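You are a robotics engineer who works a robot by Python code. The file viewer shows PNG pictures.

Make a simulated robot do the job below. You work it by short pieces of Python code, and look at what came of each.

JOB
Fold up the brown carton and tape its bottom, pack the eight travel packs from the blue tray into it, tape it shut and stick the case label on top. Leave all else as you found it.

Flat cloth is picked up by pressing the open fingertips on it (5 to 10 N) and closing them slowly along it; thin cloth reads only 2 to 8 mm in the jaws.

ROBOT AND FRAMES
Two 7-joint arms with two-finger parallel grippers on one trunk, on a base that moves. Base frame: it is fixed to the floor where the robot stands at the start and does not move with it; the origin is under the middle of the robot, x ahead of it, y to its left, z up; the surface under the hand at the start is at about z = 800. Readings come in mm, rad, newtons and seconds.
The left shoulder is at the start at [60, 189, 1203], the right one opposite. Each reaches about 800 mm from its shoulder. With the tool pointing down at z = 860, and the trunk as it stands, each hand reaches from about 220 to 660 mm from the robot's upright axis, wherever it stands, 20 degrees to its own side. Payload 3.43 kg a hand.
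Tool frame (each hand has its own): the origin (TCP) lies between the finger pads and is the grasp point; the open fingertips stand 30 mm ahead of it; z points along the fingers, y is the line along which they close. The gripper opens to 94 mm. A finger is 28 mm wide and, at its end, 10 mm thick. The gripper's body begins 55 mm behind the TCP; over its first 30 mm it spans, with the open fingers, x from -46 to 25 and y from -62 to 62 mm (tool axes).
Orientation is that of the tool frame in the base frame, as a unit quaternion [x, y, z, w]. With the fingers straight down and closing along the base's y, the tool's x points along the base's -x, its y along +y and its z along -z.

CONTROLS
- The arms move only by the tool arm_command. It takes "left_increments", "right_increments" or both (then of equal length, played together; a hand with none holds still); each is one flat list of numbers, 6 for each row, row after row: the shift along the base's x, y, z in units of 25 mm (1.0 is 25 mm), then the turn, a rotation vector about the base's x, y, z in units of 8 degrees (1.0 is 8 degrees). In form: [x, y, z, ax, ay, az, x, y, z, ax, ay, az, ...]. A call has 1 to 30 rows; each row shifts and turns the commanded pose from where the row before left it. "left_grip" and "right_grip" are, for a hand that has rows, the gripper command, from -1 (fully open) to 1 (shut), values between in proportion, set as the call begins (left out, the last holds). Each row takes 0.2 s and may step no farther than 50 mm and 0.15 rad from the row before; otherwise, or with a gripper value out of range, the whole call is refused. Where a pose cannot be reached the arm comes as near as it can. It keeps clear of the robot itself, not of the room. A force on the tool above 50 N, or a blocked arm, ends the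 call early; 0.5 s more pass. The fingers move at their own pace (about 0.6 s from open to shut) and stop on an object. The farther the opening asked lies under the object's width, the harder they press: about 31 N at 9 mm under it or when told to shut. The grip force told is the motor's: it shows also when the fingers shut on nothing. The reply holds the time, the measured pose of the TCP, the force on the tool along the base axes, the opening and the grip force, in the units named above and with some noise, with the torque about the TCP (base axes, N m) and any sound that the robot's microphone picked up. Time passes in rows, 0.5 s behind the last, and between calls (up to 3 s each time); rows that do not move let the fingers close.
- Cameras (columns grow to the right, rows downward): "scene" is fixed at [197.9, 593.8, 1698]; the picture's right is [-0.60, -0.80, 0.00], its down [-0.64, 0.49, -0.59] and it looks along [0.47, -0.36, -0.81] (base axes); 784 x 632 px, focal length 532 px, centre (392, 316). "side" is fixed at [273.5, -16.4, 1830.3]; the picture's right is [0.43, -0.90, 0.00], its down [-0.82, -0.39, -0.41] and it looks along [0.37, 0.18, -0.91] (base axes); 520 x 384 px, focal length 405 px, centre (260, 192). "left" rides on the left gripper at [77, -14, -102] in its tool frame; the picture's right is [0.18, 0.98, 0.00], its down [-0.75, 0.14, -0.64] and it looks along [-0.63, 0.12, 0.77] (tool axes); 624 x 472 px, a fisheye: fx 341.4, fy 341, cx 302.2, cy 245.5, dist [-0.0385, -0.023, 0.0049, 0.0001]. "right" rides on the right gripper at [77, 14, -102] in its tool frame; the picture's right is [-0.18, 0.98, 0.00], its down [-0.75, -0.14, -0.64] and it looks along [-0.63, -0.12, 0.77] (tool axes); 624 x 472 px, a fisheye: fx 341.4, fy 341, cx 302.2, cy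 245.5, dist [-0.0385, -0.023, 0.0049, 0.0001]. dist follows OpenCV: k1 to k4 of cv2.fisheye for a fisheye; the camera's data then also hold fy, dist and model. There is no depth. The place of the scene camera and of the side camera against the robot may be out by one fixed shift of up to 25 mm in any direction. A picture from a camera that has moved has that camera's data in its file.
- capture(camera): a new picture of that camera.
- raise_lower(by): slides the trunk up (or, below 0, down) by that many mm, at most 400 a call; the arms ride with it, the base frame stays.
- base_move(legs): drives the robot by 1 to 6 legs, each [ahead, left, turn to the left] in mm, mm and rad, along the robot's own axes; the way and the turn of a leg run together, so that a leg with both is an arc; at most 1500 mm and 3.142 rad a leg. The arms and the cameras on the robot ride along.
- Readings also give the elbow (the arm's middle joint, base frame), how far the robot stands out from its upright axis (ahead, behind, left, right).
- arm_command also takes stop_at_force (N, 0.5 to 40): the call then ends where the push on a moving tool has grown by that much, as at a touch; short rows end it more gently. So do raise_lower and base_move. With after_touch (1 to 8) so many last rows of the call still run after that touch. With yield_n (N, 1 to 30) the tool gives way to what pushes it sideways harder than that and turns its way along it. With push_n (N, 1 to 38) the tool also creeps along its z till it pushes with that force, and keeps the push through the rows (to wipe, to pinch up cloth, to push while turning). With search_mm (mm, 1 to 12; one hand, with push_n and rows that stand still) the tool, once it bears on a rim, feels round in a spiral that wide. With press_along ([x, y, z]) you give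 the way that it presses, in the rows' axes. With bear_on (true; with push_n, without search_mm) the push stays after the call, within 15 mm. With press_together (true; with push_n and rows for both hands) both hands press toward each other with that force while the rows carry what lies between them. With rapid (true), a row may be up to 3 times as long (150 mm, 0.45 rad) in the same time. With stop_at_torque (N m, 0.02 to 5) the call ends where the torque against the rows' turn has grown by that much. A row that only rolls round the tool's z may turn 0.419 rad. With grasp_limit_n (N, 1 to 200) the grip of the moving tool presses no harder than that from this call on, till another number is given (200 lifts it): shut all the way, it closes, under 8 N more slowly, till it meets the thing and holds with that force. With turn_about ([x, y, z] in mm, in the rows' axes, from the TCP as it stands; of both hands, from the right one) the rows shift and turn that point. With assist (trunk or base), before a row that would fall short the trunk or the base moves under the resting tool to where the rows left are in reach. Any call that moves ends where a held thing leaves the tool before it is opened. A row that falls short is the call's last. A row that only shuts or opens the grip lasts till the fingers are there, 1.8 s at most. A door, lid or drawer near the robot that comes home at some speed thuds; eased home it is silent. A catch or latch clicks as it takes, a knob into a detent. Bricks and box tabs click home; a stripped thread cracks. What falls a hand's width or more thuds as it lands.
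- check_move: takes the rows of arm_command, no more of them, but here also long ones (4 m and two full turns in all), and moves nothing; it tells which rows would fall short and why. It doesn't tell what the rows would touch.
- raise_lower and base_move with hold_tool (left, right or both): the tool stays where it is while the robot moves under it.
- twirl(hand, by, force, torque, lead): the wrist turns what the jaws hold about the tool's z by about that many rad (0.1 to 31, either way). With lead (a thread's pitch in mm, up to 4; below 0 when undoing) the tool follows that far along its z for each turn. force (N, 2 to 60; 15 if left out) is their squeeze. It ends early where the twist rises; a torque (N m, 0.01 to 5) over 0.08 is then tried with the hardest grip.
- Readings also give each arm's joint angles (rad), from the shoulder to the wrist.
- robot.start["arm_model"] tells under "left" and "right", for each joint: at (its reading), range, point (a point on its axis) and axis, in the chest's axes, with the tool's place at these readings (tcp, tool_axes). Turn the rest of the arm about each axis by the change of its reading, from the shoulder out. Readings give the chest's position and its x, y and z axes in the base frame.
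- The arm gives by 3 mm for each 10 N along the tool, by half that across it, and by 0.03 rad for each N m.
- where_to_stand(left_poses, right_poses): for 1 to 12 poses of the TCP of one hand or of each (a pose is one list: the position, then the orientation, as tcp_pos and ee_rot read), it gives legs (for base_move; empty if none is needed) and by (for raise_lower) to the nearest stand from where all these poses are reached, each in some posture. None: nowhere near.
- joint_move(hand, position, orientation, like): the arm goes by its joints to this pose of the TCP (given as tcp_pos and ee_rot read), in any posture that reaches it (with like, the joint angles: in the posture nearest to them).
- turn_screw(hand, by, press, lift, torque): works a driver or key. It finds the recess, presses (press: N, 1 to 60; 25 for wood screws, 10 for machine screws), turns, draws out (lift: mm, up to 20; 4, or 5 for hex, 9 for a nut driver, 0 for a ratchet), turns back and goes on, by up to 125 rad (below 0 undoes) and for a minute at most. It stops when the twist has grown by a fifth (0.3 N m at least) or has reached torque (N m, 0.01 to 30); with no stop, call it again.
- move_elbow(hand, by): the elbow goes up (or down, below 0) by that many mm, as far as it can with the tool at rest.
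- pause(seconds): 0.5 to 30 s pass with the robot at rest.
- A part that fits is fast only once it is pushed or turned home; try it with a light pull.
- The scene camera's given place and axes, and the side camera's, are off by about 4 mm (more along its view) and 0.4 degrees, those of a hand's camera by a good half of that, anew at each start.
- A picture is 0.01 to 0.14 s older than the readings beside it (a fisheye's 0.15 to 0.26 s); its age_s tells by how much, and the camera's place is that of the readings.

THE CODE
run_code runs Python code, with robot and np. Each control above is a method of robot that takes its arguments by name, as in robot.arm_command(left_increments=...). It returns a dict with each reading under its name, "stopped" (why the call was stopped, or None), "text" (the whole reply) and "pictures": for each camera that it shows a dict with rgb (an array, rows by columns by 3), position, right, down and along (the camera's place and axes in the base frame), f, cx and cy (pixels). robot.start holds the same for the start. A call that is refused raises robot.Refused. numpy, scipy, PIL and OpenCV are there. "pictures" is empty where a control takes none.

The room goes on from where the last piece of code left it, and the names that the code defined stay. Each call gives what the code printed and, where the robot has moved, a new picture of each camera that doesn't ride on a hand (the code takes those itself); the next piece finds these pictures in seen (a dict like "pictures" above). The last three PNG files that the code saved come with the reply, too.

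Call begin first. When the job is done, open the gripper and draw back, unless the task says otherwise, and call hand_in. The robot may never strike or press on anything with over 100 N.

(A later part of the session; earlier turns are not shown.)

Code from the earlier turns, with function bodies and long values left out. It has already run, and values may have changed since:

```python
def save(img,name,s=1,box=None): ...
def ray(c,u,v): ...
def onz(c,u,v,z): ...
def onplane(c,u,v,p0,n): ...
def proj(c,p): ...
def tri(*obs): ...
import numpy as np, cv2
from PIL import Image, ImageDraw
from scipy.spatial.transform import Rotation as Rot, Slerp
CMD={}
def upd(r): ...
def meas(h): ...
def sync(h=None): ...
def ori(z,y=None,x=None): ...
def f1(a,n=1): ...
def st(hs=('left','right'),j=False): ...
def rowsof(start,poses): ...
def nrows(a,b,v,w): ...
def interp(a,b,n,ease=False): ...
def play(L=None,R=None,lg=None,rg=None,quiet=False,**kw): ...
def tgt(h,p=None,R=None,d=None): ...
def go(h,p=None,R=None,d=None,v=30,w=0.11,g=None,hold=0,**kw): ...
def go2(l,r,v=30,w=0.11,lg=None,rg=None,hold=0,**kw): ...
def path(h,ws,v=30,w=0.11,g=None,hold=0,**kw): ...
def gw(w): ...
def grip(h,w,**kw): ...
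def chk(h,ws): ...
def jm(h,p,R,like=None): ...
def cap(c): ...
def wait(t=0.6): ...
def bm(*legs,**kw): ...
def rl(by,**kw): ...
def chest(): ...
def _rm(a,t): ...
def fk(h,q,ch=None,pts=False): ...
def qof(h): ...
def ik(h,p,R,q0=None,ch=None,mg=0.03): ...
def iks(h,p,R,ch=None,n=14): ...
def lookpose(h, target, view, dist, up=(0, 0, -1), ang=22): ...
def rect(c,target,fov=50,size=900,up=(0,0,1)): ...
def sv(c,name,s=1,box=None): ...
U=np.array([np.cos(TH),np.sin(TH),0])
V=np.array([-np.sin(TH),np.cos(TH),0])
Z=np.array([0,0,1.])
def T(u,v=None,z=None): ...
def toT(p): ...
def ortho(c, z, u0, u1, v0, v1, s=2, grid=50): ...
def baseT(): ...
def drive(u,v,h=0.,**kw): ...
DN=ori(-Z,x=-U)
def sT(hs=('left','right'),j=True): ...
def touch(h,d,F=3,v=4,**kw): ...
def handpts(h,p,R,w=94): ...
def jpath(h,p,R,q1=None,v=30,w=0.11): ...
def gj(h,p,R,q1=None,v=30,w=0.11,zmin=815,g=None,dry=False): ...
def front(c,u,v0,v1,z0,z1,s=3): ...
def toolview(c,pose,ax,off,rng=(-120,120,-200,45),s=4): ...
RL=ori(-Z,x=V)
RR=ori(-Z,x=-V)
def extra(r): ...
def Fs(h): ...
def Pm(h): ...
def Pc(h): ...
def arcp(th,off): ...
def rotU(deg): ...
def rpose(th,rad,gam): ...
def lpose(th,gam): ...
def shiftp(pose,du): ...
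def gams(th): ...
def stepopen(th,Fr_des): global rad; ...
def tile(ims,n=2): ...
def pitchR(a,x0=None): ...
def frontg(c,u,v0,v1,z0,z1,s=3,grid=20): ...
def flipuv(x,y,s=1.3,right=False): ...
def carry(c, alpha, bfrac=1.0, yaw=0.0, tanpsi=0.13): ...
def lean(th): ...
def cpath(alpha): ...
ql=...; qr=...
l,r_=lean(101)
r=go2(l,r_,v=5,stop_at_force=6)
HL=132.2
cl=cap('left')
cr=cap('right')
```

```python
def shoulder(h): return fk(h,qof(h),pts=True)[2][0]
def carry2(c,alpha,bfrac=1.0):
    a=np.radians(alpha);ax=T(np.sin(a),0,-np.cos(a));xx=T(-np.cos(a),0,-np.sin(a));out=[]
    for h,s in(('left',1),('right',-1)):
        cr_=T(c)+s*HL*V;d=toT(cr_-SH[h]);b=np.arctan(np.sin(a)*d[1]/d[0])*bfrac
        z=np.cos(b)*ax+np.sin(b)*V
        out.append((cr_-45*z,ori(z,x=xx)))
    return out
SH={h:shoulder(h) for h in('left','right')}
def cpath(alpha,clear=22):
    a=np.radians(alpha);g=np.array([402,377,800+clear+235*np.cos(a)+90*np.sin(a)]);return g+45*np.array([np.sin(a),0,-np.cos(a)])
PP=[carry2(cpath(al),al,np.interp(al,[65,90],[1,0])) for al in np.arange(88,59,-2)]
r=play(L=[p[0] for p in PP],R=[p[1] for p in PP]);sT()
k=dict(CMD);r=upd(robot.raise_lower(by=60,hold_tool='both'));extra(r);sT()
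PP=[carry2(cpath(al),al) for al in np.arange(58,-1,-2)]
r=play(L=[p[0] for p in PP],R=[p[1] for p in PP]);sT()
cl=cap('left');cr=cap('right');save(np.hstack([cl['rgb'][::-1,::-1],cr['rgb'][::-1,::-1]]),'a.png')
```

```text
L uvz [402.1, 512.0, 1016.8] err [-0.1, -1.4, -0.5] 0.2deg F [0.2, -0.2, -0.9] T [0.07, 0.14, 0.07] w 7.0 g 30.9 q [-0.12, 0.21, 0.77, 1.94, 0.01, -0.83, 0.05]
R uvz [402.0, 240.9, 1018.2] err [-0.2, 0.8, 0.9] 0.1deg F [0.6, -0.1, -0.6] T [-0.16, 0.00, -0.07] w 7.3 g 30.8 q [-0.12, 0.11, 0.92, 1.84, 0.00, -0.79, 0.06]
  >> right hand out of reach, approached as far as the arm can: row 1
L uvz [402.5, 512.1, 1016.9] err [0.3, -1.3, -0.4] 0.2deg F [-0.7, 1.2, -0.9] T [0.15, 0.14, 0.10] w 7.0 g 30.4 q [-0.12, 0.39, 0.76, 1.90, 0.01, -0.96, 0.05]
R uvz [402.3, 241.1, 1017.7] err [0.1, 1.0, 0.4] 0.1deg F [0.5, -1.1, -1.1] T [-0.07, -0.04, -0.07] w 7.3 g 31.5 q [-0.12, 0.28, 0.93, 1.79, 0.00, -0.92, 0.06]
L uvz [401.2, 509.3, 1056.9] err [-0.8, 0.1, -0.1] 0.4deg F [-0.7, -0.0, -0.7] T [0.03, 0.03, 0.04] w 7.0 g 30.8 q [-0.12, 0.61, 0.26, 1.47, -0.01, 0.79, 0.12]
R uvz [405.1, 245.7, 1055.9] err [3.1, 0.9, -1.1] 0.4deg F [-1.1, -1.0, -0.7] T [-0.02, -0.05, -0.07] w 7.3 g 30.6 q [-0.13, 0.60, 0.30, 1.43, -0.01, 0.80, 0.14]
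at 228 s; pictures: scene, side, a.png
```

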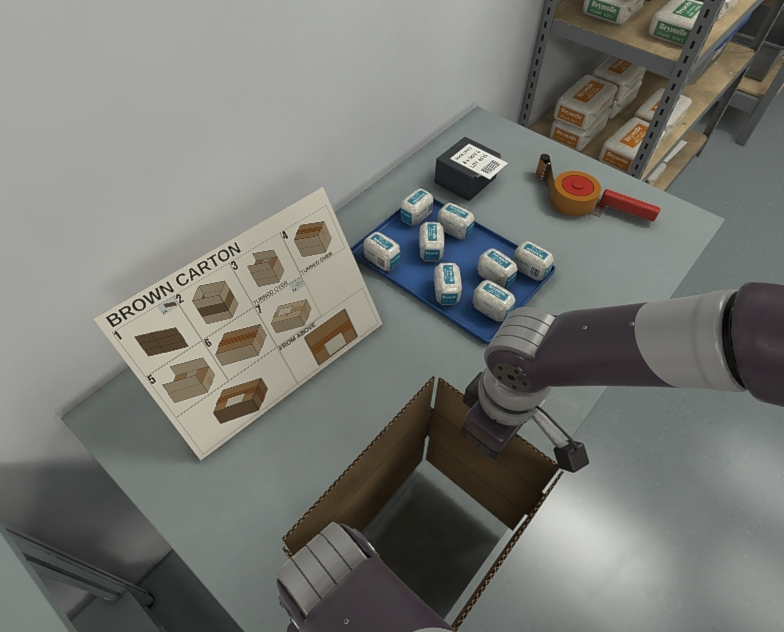

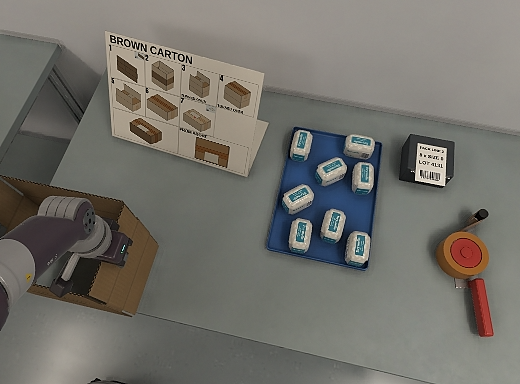

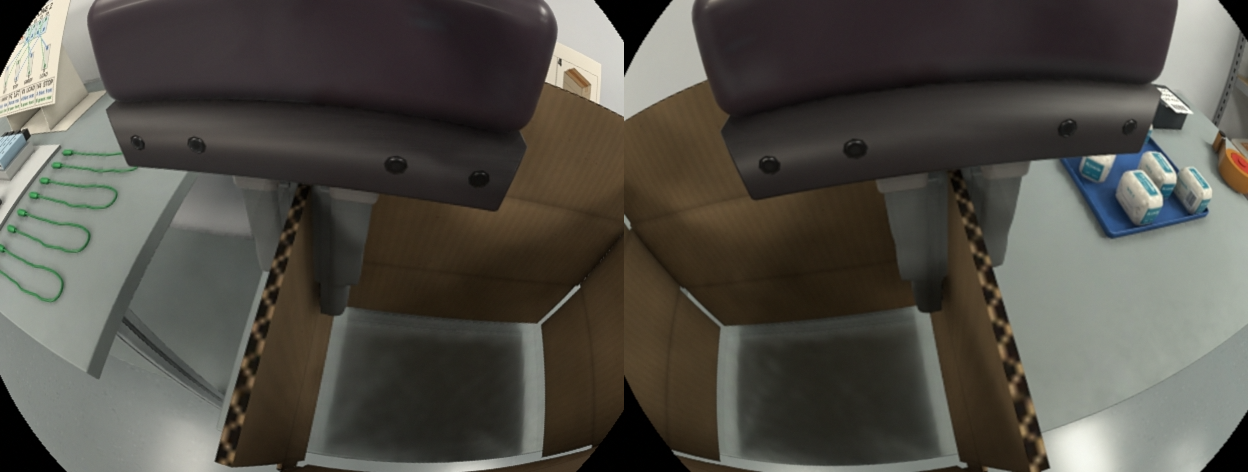

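```python
drive(-30,255)
def hang(c,yaw=0.): return carry(c,0,0,yaw)
print(Pm('left'),Pm('right'))
CMD['left'],CMD['right']=[(meas(h)[0],meas(h)[1]) for h in('left','right')]
go2(*hang([410,255,1012]),v=12);sT()
drive(45,255);sT()
go2(*hang([485,255,1000]),v=5);sT()
r=go2(*hang([485,255,980]),v=2,stop_at_force=2.5);sT()
wait(0.8);sT()
```

```text
base [-86.9, 240.9, 0.213]
baseT [-34.029, 253.824, 0.000]
[ 482.4  385.8 1057.5] [ 485.1  121.8 1056.1]
L uvz [410.0, 386.4, 1054.7] err [0.0, -0.8, -2.3] 0.4deg F [0.7, -0.2, -0.7] T [-0.06, 0.10, -0.02] w 7.0 g 30.9 q [-0.14, 0.38, 0.37, 1.75, -0.00, 0.64, 0.14]
R uvz [409.5, 122.6, 1057.3] err [-0.5, -0.2, 0.3] 0.2deg F [0.1, 0.7, 0.2] T [0.02, -0.11, -0.03] w 7.3 g 30.9 q [-0.15, 0.36, 0.39, 1.73, 0.00, 0.66, 0.16]
base [-7.3, 258.7, 0.216]
baseT [47.535, 254.400, 0.003]
L uvz [488.8, 389.4, 1056.1] err [0.0, 0.0, 0.0] 0.0deg F [0.5, -0.5, -0.2] T [-0.06, 0.10, 0.00] w 7.0 g 31.2 q [-0.14, 0.37, 0.37, 1.75, -0.00, 0.64, 0.14]
R uvz [489.0, 125.9, 1058.0] err [0.0, 0.0, 0.0] 0.0deg F [-1.1, -0.1, -0.1] T [-0.02, -0.08, -0.01] w 7.3 g 31.6 q [-0.15, 0.35, 0.39, 1.73, 0.00, 0.65, 0.16]
L uvz [485.1, 386.6, 1044.1] err [0.1, -0.6, -0.9] 0.3deg F [-0.2, -2.5, -0.4] T [-0.08, 0.04, -0.02] w 7.0 g 31.6 q [-0.15, 0.38, 0.39, 1.76, 0.01, 0.61, 0.14]
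R uvz [485.6, 122.0, 1044.2] err [0.6, -0.8, -0.8] 0.3deg F [0.4, 2.0, -0.1] T [0.12, -0.02, 0.05] w 7.3 g 31.6 q [-0.15, 0.37, 0.41, 1.74, 0.01, 0.62, 0.14]
  STOPPED: stopped in row 7 (left hand): the force on the tool changed by as much as was asked; the commanded pose now lies on the row's line, as far along as the tool got
L uvz [484.0, 386.9, 1034.9] err [0.0, 0.0, 0.0] 0.0deg F [0.3, -3.5, -0.5] T [-0.12, 0.04, 0.00] w 7.0 g 30.9 q [-0.15, 0.40, 0.40, 1.75, 0.01, 0.58, 0.14]
R uvz [483.5, 122.1, 1034.2] err [0.0, 0.0, 0.0] 0.0deg F [0.0, 1.5, -0.3] T [0.07, 0.03, -0.01] w 7.3 g 31.4 q [-0.15, 0.39, 0.43, 1.74, 0.01, 0.59, 0.15]
L uvz [484.1, 386.9, 1034.9] err [0.1, 0.1, 0.0] 0.0deg F [-0.8, -3.1, 0.5] T [-0.09, 0.08, 0.00] w 7.0 g 30.4 q [-0.15, 0.40, 0.40, 1.75, 0.01, 0.58, 0.14]
R uvz [483.5, 122.2, 1034.2] err [0.0, 0.1, 0.0] 0.1deg F [0.4, 2.8, -0.5] T [0.09, 0.00, 0.02] w 7.3 g 30.8 q [-0.15, 0.39, 0.43, 1.74, 0.01, 0.59, 0.15]
at 237 s; pictures: scene, side
```

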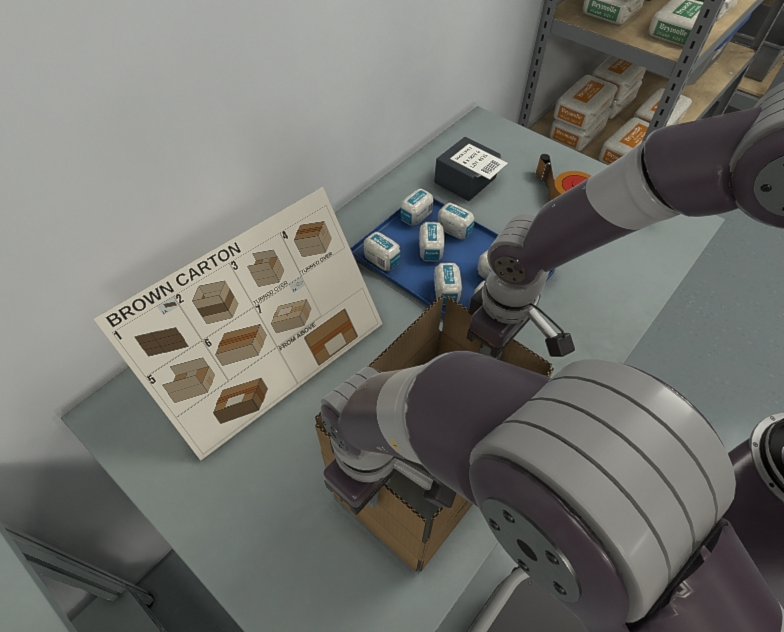

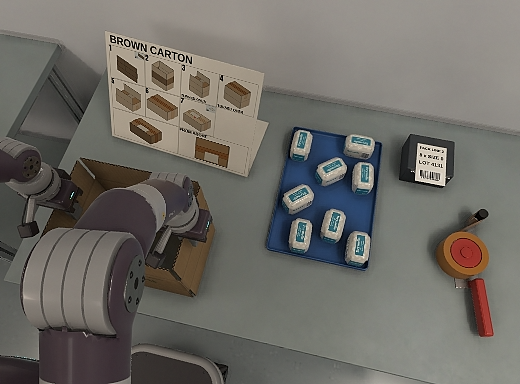

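```python
go2(*hang([484,254.5,989.5]),v=3)
go2(tgt('left'),tgt('right'),lg=gw(40),rg=gw(40),hold=3)
go2(tgt('left',d=Z*100),tgt('right',d=Z*100),v=20);sT()
go2((T(440,450,1150),RL),(T(440,60,1150),RR),lg=gw(60),rg=gw(60));sT()
cl=cap('left');cr=cap('right');save(np.hstack([cl['rgb'],cr['rgb']]),'a.png',1.3)
```

```text
L uvz [485.7, 387.1, 1135.5] err [1.7, 0.4, 1.0] 0.1deg F [-0.4, -0.3, 0.3] T [-0.02, -0.03, -0.02] w 39.8 g 0.1 q [-0.15, 0.24, 0.27, 1.73, 0.00, 0.90, 0.14]
R uvz [486.7, 123.0, 1134.8] err [2.7, 0.7, 0.3] 0.4deg F [-0.0, 0.3, 1.2] T [0.01, -0.00, 0.03] w 40.2 g 0.0 q [-0.15, 0.23, 0.30, 1.71, -0.01, 0.90, 0.16]
L uvz [441.2, 450.6, 1150.1] err [1.2, 0.6, 0.1] 0.2deg F [-0.0, -0.6, 0.5] T [-0.02, 0.01, 0.02] w 60.0 g 0.0 q [0.02, 0.08, 0.30, 1.89, 0.00, 0.88, -1.60]
R uvz [441.6, 59.3, 1150.2] err [1.6, -0.7, 0.2] 0.4deg F [-0.7, -0.4, 0.7] T [-0.02, -0.02, 0.01] w 60.4 g 0.1 q [0.02, 0.05, 0.32, 1.88, 0.01, 0.88, -1.59]
at 244 s; pictures: scene, side, a.png
```

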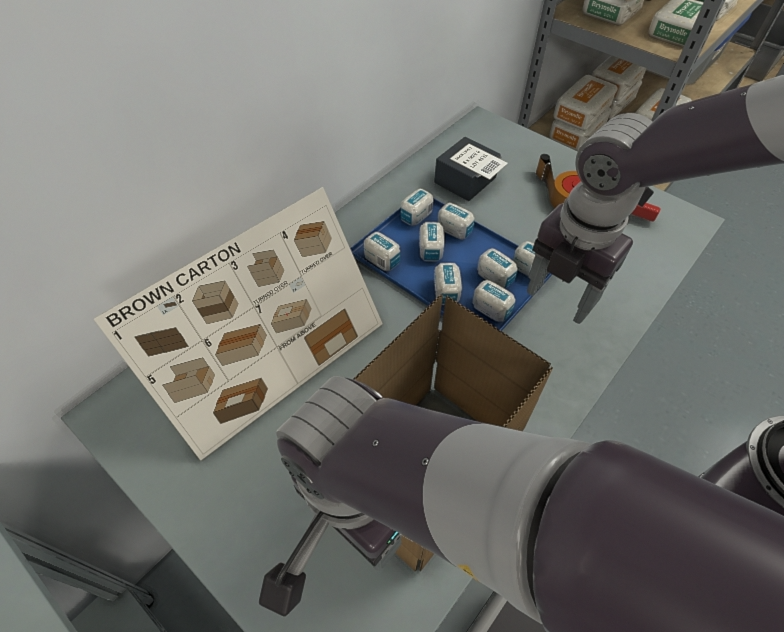

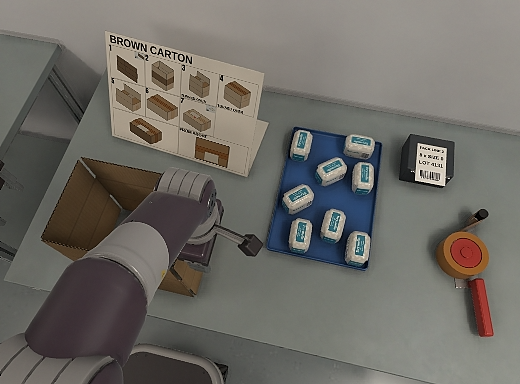

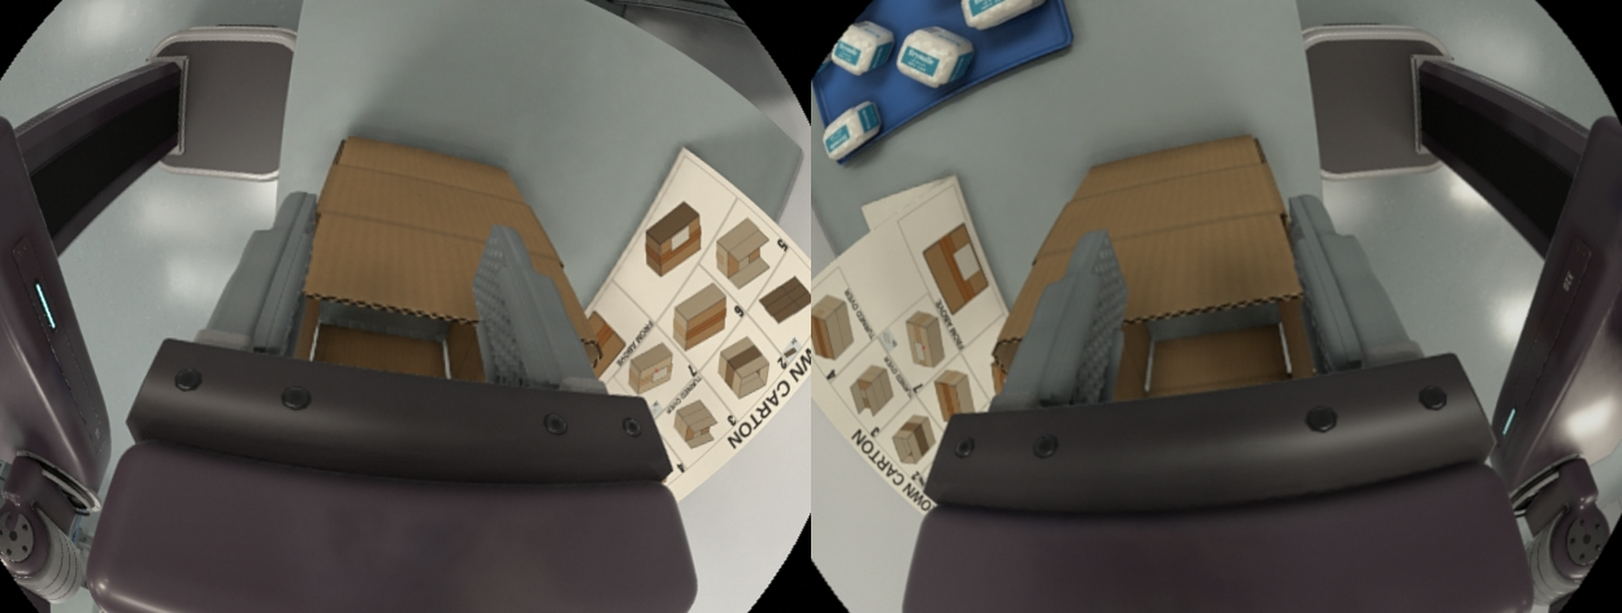

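```python
def boxlines(c,hu,hv,zs,yaw=0.):
    Ry=Rot.from_rotvec(Z*np.radians(yaw));L=[]
    cs=[T(c[0],c[1],0)+Ry.apply(a*hu*U+b*hv*V) for a,b in[(-1,-1),(1,-1),(1,1),(-1,1)]]
    for i in range(4):
        for z in zs: L.append((cs[i]+Z*z,cs[(i+1)%4]+Z*z))
        L.append((cs[i]+Z*zs[0],cs[i]+Z*zs[-1]))
    return L
def over(c,lines,s=2,col=(0,255,0,200),pts=()):
    im=Image.fromarray(c['rgb']).resize((int(c['rgb'].shape[1]*s),int(c['rgb'].shape[0]*s)),Image.BICUBIC);d=ImageDraw.Draw(im,'RGBA')
    for a,b in lines:
        W=a+(b-a)*np.linspace(0,1,20)[:,None];m=(proj(c,W)+0.5)*s
        d.line([tuple(x) for x in m],fill=col)
    for p_ in pts:
        m=(proj(c,p_)+0.5)*s;d.ellipse([m[0]-2,m[1]-2,m[0]+2,m[1]+2],fill=(255,0,0,255))
    return np.array(im)
L=boxlines([485,254.5],90,133.5,[800,890,990,1080])
save(np.hstack([over(cl,L)[100:700,300:1100],over(cr,L)[100:700,150:950]]),'a.png')
```

```text
at 244 s; pictures: a.png
```

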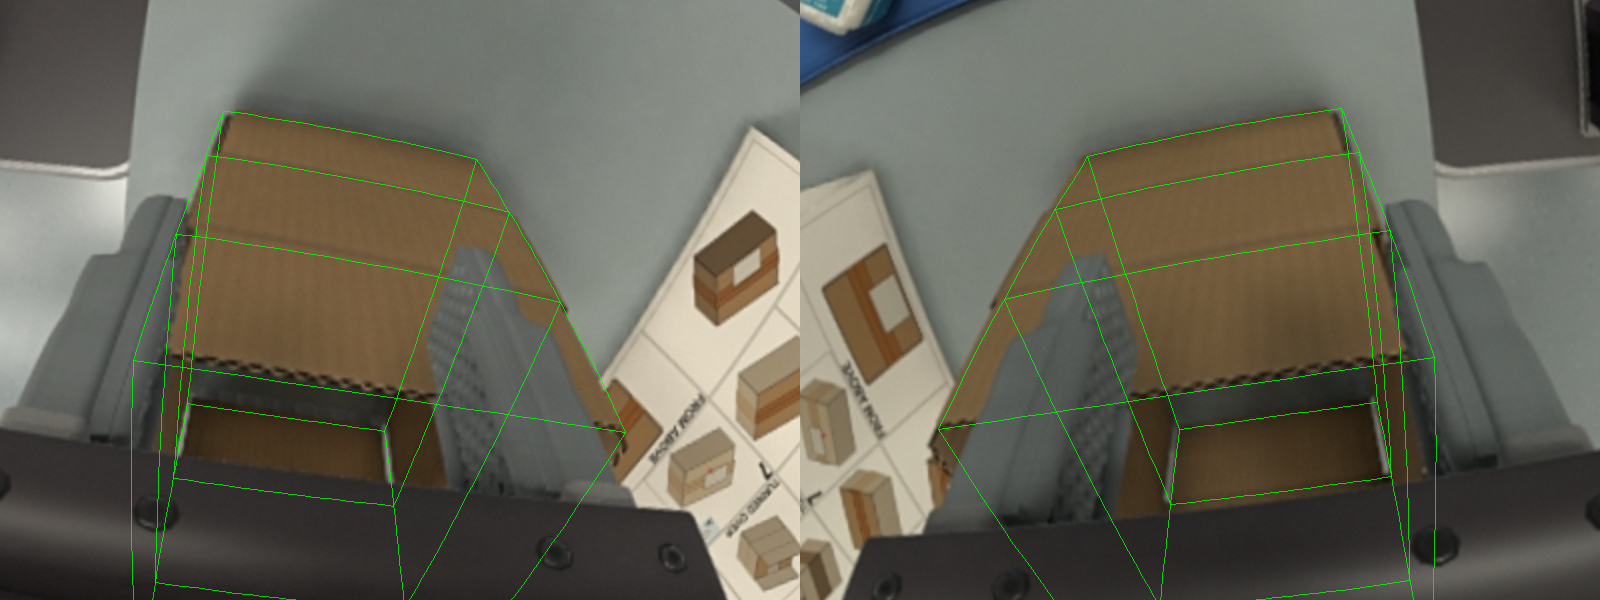

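```python
def flaptip(psi,r0=60,r1=70,t=2.0,rend=40):
    a=np.radians(psi)
    if psi<=90:
        r=np.interp(psi,[0,90],[r0,r1]);return r*np.sin(a)-t*np.cos(a)-14, r*np.cos(a)+t*np.sin(a)
    s=np.interp(psi,[90,120],[r1-14,rend+14]);return s,-(s-14)*np.tan(a-np.pi/2)+t/np.sin(a)
def fpose(c,half,zh,s,z):
    return (T(c[0],c[1]+half-s,zh+z+30),RL),(T(c[0],c[1]-half+s,zh+z+30),RR)
C=[488,254.5]
go2(*fpose(C,131.7,986,-35,110),lg=gw(50),rg=gw(50))
go2(*fpose(C,131.7,986,-30,60),v=15);sT()
for psi in [0,8,16,24,32,40,50,60]:
    go2(*fpose(C,131.7,986,*flaptip(psi)),v=5,hold=3)
    print(psi,f1(Fs('left')),f1(Fs('right')))
    if max(np.linalg.norm(Fs('left')),np.linalg.norm(Fs('right')))>14: break
cl=cap('left');cr=cap('right');save(np.hstack([cl['rgb'],cr['rgb']]),'a.png',1.3)
```

```text
L uvz [488.8, 415.1, 1074.8] err [0.8, -1.1, -1.2] 0.2deg F [0.7, 0.1, -0.4] T [-0.01, 0.01, 0.00] w 50.0 g 0.0 q [-0.07, 0.31, 0.36, 1.75, 0.00, 0.72, -1.50]
R uvz [489.2, 92.2, 1074.7] err [1.2, -0.6, -1.3] 0.3deg F [0.1, -0.5, -0.4] T [-0.02, -0.04, -0.01] w 50.1 g 0.1 q [-0.07, 0.29, 0.39, 1.73, 0.01, 0.73, -1.50]
0 [0.5, 0.3, 0.5] [1.2, 0.5, 0.4]
8 [0.2, 2.8, 0.4] [-0.3, -2.5, -0.5]
16 [0.3, 4.3, 0.1] [0.2, -3.5, 0.7]
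24 [-0.4, 4.6, 2.1] [0.2, -5.1, 1.6]
32 [0.2, 4.1, 2.2] [-0.1, -3.2, 1.5]
40 [0.6, 3.3, 3.1] [0.0, -4.6, 3.9]
50 [-0.0, 3.7, 2.1] [-0.4, -3.8, 1.5]
60 [-0.0, 2.7, 2.9] [-1.1, -2.5, 2.2]
at 256 s; pictures: scene, side, a.png
```

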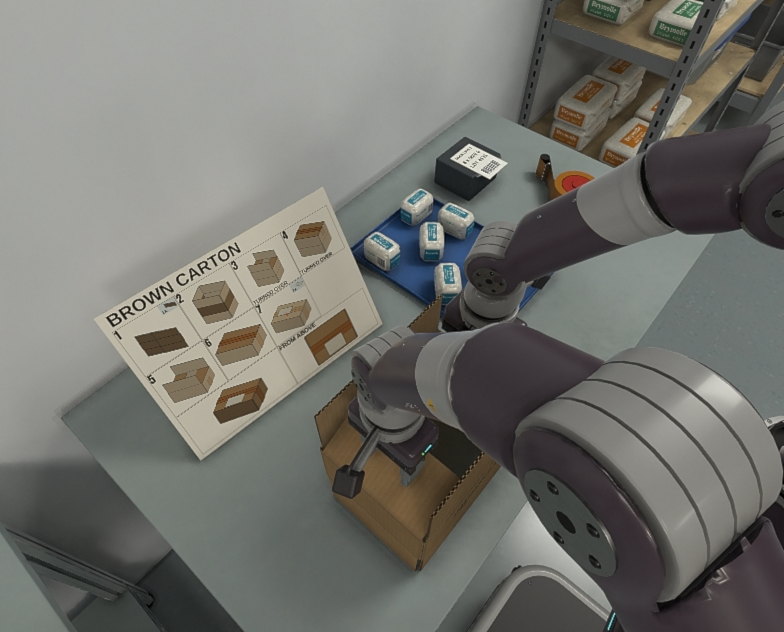

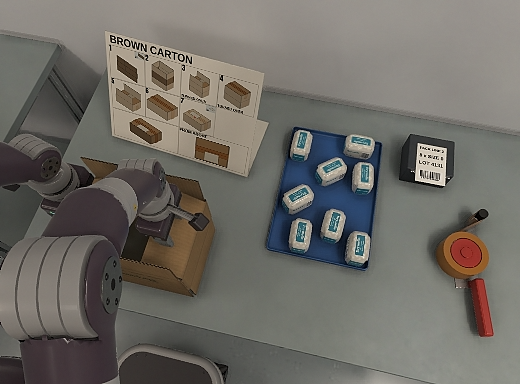

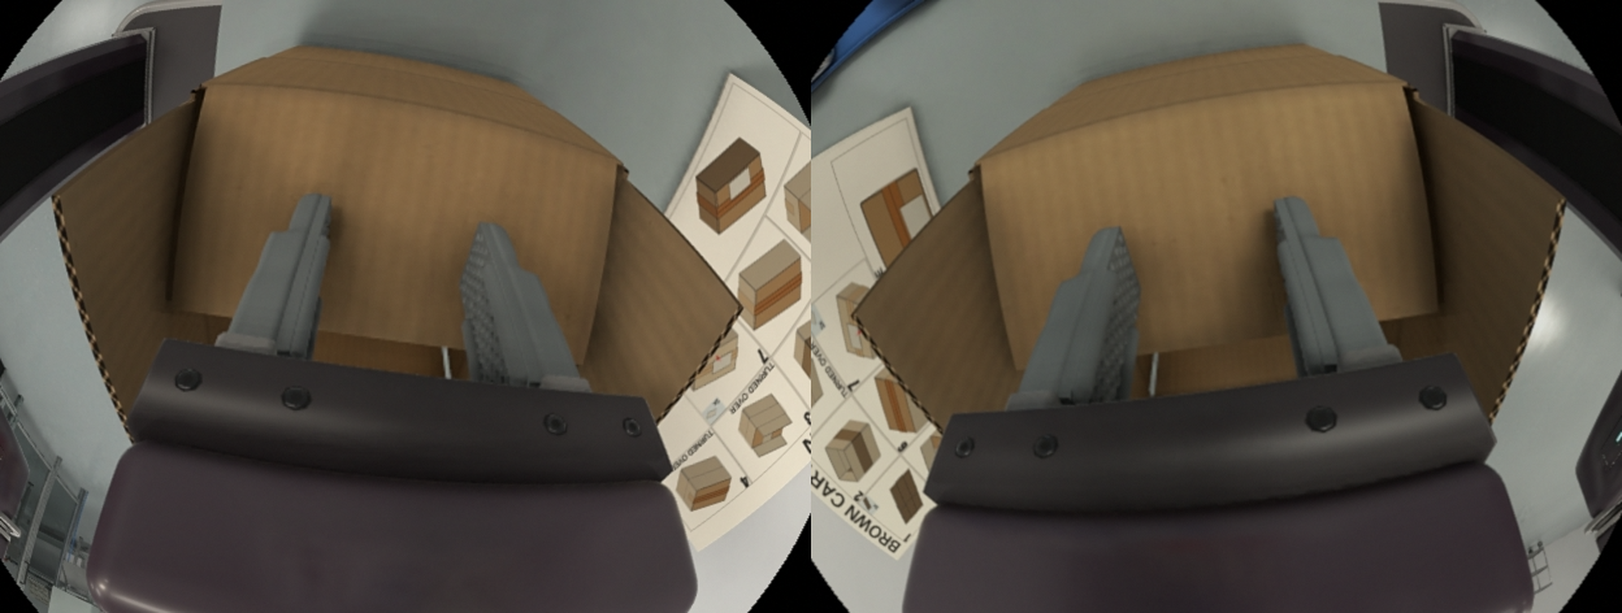

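```python
for psi in [70,80,90,99,108]:
    go2(*fpose(C,131.7,986,*flaptip(psi)),v=5,hold=3)
    print(psi,f1(Fs('left')),f1(Fs('right')))
    if max(np.linalg.norm(Fs('left')),np.linalg.norm(Fs('right')))>14: break
c7=(cap('left'),cap('right'))
for psi in [99,90,80,70]:
    go2(*fpose(C,131.7,986,*flaptip(psi)),v=5,hold=4)
    print(psi,f1(Fs('left')),f1(Fs('right')))
go2(*fpose(C,131.7,986,10,70),v=10)
cl=cap('left');cr=cap('right');save(tile([c7[0]['rgb'],c7[1]['rgb'],cl['rgb'],cr['rgb']]),'a.png',1.2)
```

```text
70 [1.3, 3.5, 2.3] [-0.4, -3.1, 2.2]
80 [0.3, 3.9, 2.8] [1.2, -2.7, 2.9]
90 [0.6, 2.1, 4.9] [-0.5, -3.0, 3.3]
99 [0.3, 1.1, 5.3] [0.8, -1.3, 4.7]
108 [0.1, 1.2, 4.8] [-1.5, -1.2, 4.4]
99 [-0.3, -1.7, 2.7] [-0.7, -0.5, 2.0]
90 [-1.2, -2.0, 2.3] [1.2, 1.1, 2.2]
80 [-0.2, -0.5, 0.4] [-0.9, -0.6, 1.7]
70 [-0.3, 0.5, -0.5] [0.2, 0.4, -0.3]
at 269 s; pictures: scene, side, a.png
```

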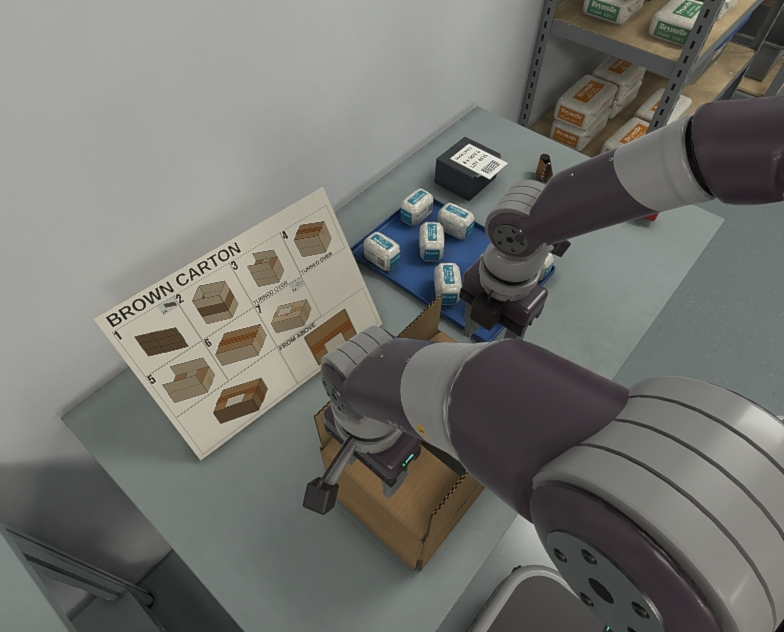

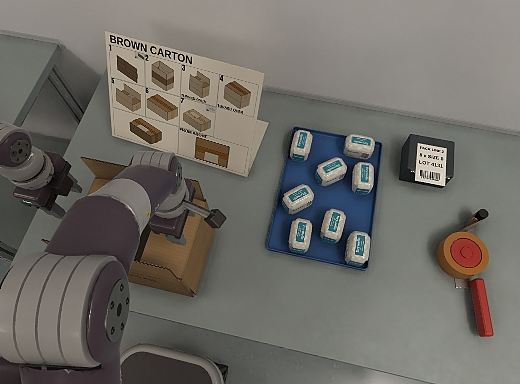

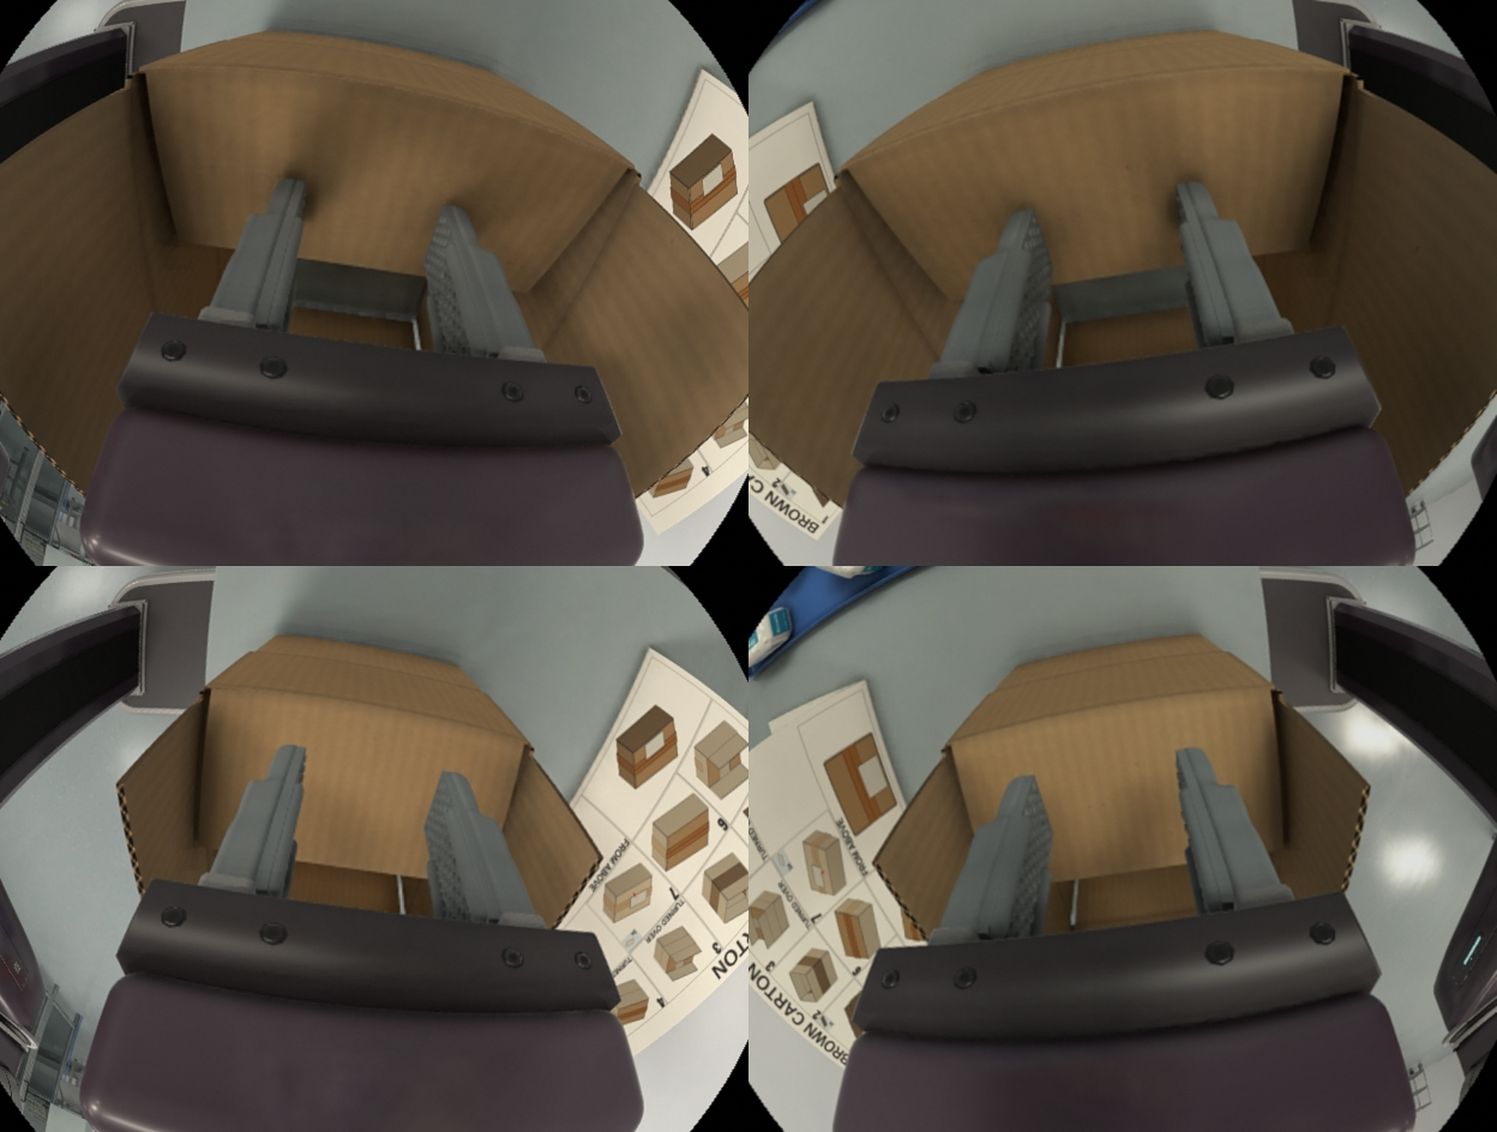

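```python
def fold(C,half,zh,psis,**kw):
    PP=[fpose(C,half,zh,*flaptip(p,**kw)) for p in psis]
    return play(L=[p[0] for p in PP],R=[p[1] for p in PP])
go2(*fpose(C,131.7,986,*flaptip(60)),v=10)
fold(C,131.7,986,list(range(64,125,4))+[124]*4);sT(j=False)
fold(C,131.7,986,list(range(120,69,-5)))
go2(*fpose(C,131.7,986,10,70),v=10)
cl=cap('left');cr=cap('right')
def flaplines(C,half,zh,psi,w,ln=90):
    a=np.radians(psi);L=[]
    for s in(1,-1):
        e=[T(C[0]+k*w,C[1]+s*(half-ln*np.sin(a)),zh+ln*np.cos(a)) for k in(1,-1)];h_=[T(C[0]+k*w,C[1]+s*half,zh) for k in(1,-1)]
        L+=[(e[0],e[1]),(e[0],h_[0]),(e[1],h_[1]),(h_[0],h_[1])]
    return L
L=flaplines(C,133,988,90,86)
save(np.hstack([over(cl,L)[100:700,200:1100],over(cr,L)[100:700,150:1050]]),'a.png')
```

```text
L uvz [487.3, 331.8, 993.1] err [-0.7, -0.4, 1.7] 0.2deg F [0.2, 0.3, 5.3] T [0.10, 0.02, -0.02] w 50.0 g 0.1 
R uvz [490.0, 176.1, 993.1] err [2.0, -0.7, 1.7] 0.2deg F [0.4, 0.2, 5.8] T [-0.07, 0.05, 0.04] w 49.8 g 0.0
at 279 s; pictures: scene, side, a.png
```

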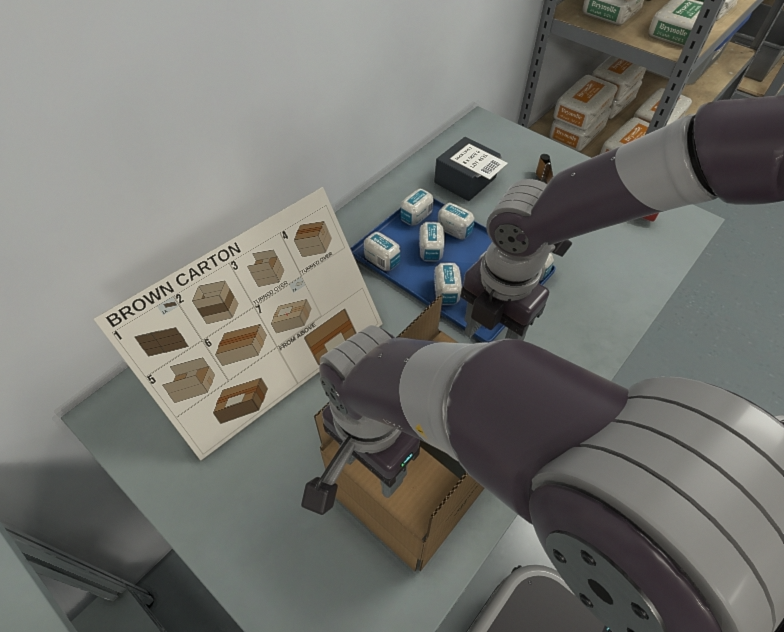

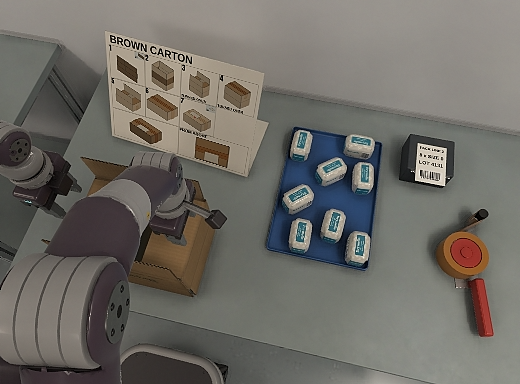

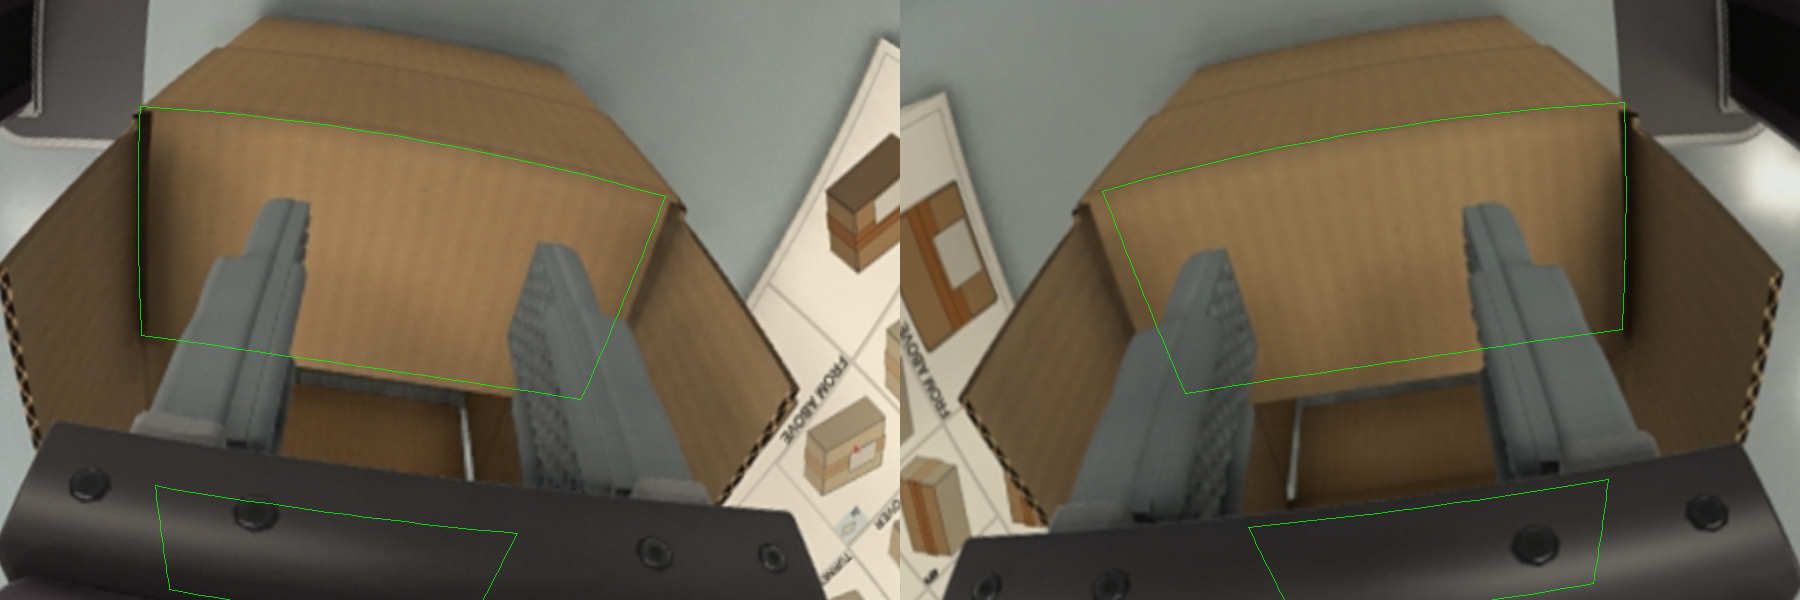

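```python
go2((T(440,420,1140),RL),(T(440,90,1140),RR))
drive(85,255)
def longgrip(c,z,yaw,half=88.3,off=50):
    Ry=Rot.from_rotvec(Z*np.radians(yaw))
    return (T(c[0],c[1],z)+Ry.apply(half*U+off*V),Ry*RL),(T(c[0],c[1],z)+Ry.apply(-half*U-off*V),Ry*RL)
C=[490,254.5]
ql,qr=qof('left'),qof('right');qr[6]=1.5
for z,yw in[(1125,0),(1060,0),(1075,45),(1075,90)]:
    l,r_=longgrip(C,z,yw);ql,el=ik('left',*l,ql);qr,er=ik('right',*r_,qr);print(z,yw,f1(ql,2),round(el,1),f1(qr,2),round(er,1))
go('right',T(400,120,1140),DN);go('right',T(401,170,1135),RL);sT()
```

```text
base [28.0, 269.3, 0.218]
baseT [84.277, 257.301, 0.005]
1125 0 [-0.31, 0.69, -0.22, 1.72, 0.00, 0.93, -1.27] 7.4 [-0.51, -0.05, 0.41, 2.03, -0.00, 0.76, 2.08] 0.0
1060 0 [-0.31, 0.79, -0.16, 1.72, 0.00, 0.80, -1.27] 0.0 [-0.51, 0.05, 0.52, 2.03, -0.00, 0.53, 2.08] 0.0
1075 45 [-0.23, 0.56, -0.12, 2.02, 0.00, 0.67, -0.55] 0.0 [-0.29, 0.13, 0.46, 1.90, -0.00, 0.64, 1.08] 0.0
1075 90 [-0.32, 0.38, -0.06, 2.29, 0.00, 0.53, 0.32] 0.0 [-0.26, 0.37, 0.37, 1.62, -0.00, 0.78, 0.26] 0.0
L uvz [477.5, 419.3, 1139.7] err [-2.0, 0.0, -1.4] 0.1deg F [-0.8, 0.2, -0.2] T [-0.02, 0.00, 0.00] w 50.1 g 0.1 q [-0.07, 0.04, 0.42, 1.85, 0.00, 0.82, -1.50]
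R uvz [398.2, 170.6, 1136.1] err [-2.8, 0.6, 1.1] 0.2deg F [-0.2, 0.0, -0.9] T [0.01, -0.01, -0.02] w 50.1 g 0.0 q [-0.40, -0.07, 0.35, 2.13, 0.00, 0.73, 1.97]
at 290 s; pictures: scene, side
```

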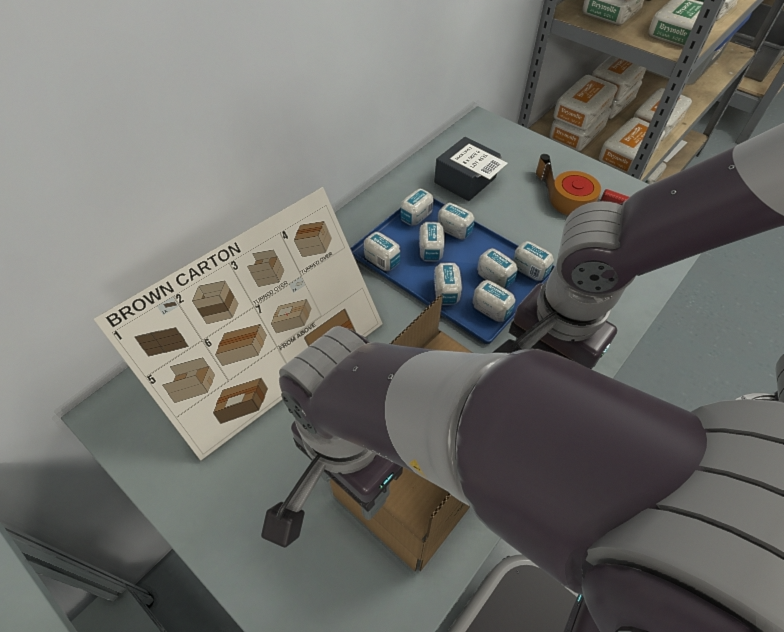

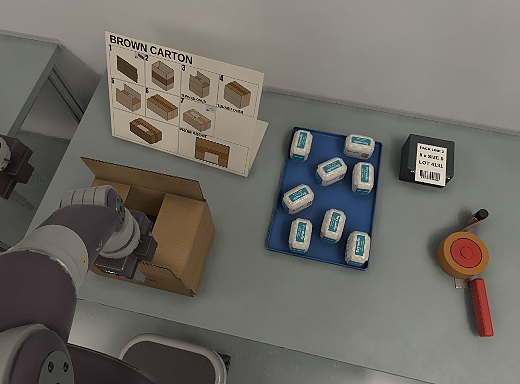

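```python
drive(110,257)
l,r_=longgrip(C,1122,0)
go2(l,r_,v=20);sT()
cl=cap('left');cr=cap('right')
save(np.hstack([ortho(cl,1080,520,640,230,420,4,20),ortho(cr,1080,340,460,110,300,4,20)]),'a.png')
```

```text
base [54.9, 270.7, 0.212]
baseT [110.866, 252.985, -0.001]
L uvz [573.3, 302.6, 1122.6] err [-5.0, -1.9, 0.6] 0.2deg F [-0.4, 0.3, -0.5] T [0.00, 0.00, 0.00] w 50.1 g 0.0 q [-0.33, 0.36, 0.33, 1.50, -0.00, 0.95, -1.24]
R uvz [399.2, 203.8, 1123.1] err [-2.5, -0.7, 1.1] 0.2deg F [-0.4, 0.9, 1.4] T [-0.00, -0.02, 0.02] w 50.1 g 0.0 q [-0.56, -0.08, 0.37, 2.15, -0.00, 0.71, 2.13]
at 293 s; pictures: scene, side, a.png
```

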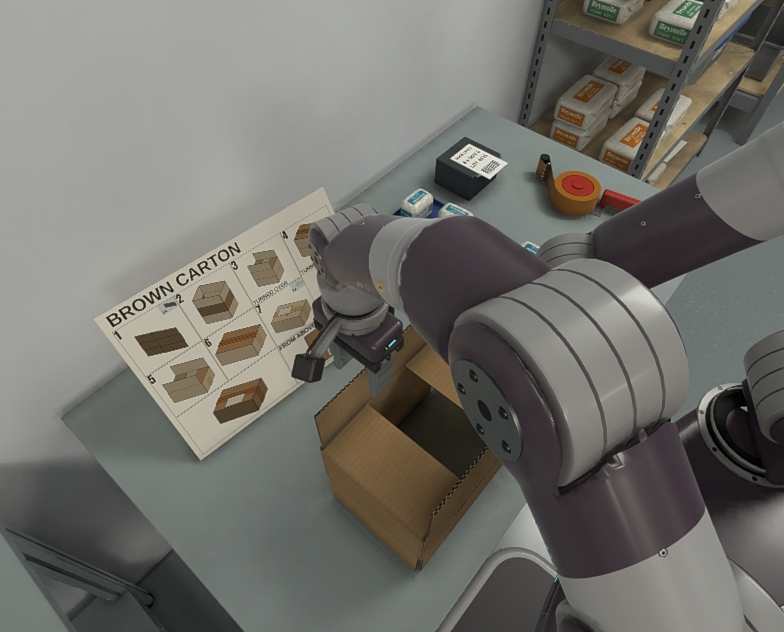

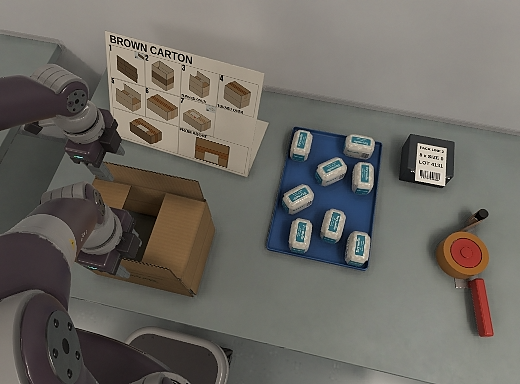

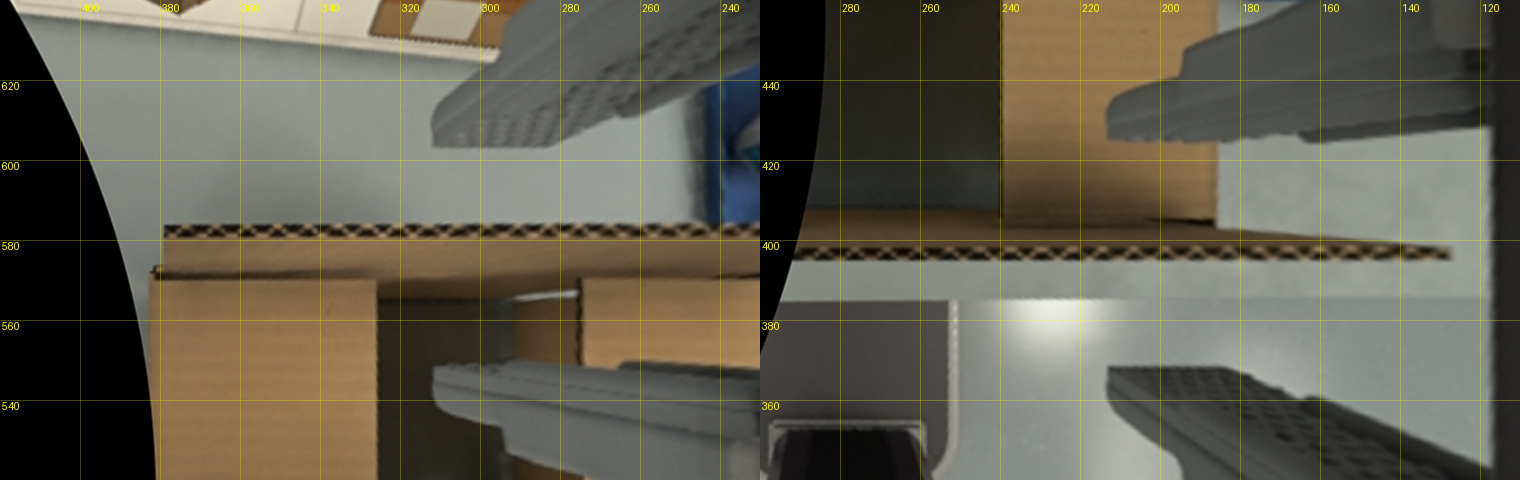

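```python
C=[489.6,253.5];hw=92.0
go2(*longgrip(C,1062,0,hw),v=12);sT()
go2(tgt('left'),tgt('right'),lg=gw(12),rg=gw(12),hold=2)
go2(tgt('left'),tgt('right'),lg=1,rg=1,hold=4);sT()
go2(*longgrip(C,1076,0,hw),v=5,hold=3);sT()
PP=[longgrip([489.6-5*y/90,253.5],1076,y,hw) for y in np.arange(3,91,3)]
r=play(L=[p[0] for p in PP],R=[p[1] for p in PP]);sT()
```

```text
L uvz [578.8, 303.4, 1063.2] err [-2.8, -0.1, 1.2] 0.2deg F [0.3, 0.9, 1.3] T [0.02, 0.02, 0.01] w 50.1 g 0.2 q [-0.32, 0.45, 0.40, 1.50, -0.00, 0.79, -1.24]
R uvz [393.9, 202.6, 1062.1] err [-3.7, -0.9, 0.1] 0.3deg F [0.8, -0.1, -0.3] T [-0.04, 0.01, 0.01] w 50.1 g 0.2 q [-0.56, 0.01, 0.49, 2.16, 0.00, 0.48, 2.13]
L uvz [578.4, 301.9, 1063.9] err [-3.2, -1.6, 1.9] 0.2deg F [0.3, -0.2, 0.5] T [-0.31, -0.02, -0.05] w 7.1 g 31.1 q [-0.33, 0.45, 0.40, 1.50, -0.00, 0.80, -1.24]
R uvz [394.1, 201.5, 1063.5] err [-3.5, -2.0, 1.5] 0.3deg F [-0.6, -0.1, 0.2] T [0.29, 0.01, 0.09] w 6.9 g 30.5 q [-0.56, 0.01, 0.49, 2.17, 0.01, 0.47, 2.12]
L uvz [580.2, 303.5, 1077.2] err [-1.4, 0.0, 1.2] 0.2deg F [-0.3, 0.3, -1.2] T [0.25, -0.00, 0.03] w 7.1 g 31.1 q [-0.32, 0.43, 0.38, 1.50, -0.00, 0.83, -1.24]
R uvz [393.1, 204.4, 1076.8] err [-4.5, 0.9, 0.8] 0.3deg F [0.8, -0.6, -1.5] T [-0.25, 0.00, -0.01] w 6.9 g 31.2 q [-0.56, -0.02, 0.46, 2.17, 0.01, 0.52, 2.13]
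L uvz [432.2, 344.2, 1077.5] err [-2.4, -1.3, 1.5] 0.3deg F [0.3, 0.4, -0.9] T [-0.02, -0.44, 0.05] w 7.1 g 31.0 q [-0.35, -0.04, 0.55, 2.06, -0.00, 0.57, 0.35]
R uvz [532.0, 161.7, 1076.3] err [-2.6, 0.2, 0.3] 0.3deg F [0.9, 0.8, -0.1] T [0.09, 0.50, -0.09] w 6.9 g 31.2 q [-0.27, 0.30, 0.37, 1.77, -0.01, 0.70, 0.27]
at 305 s; pictures: scene, side
```

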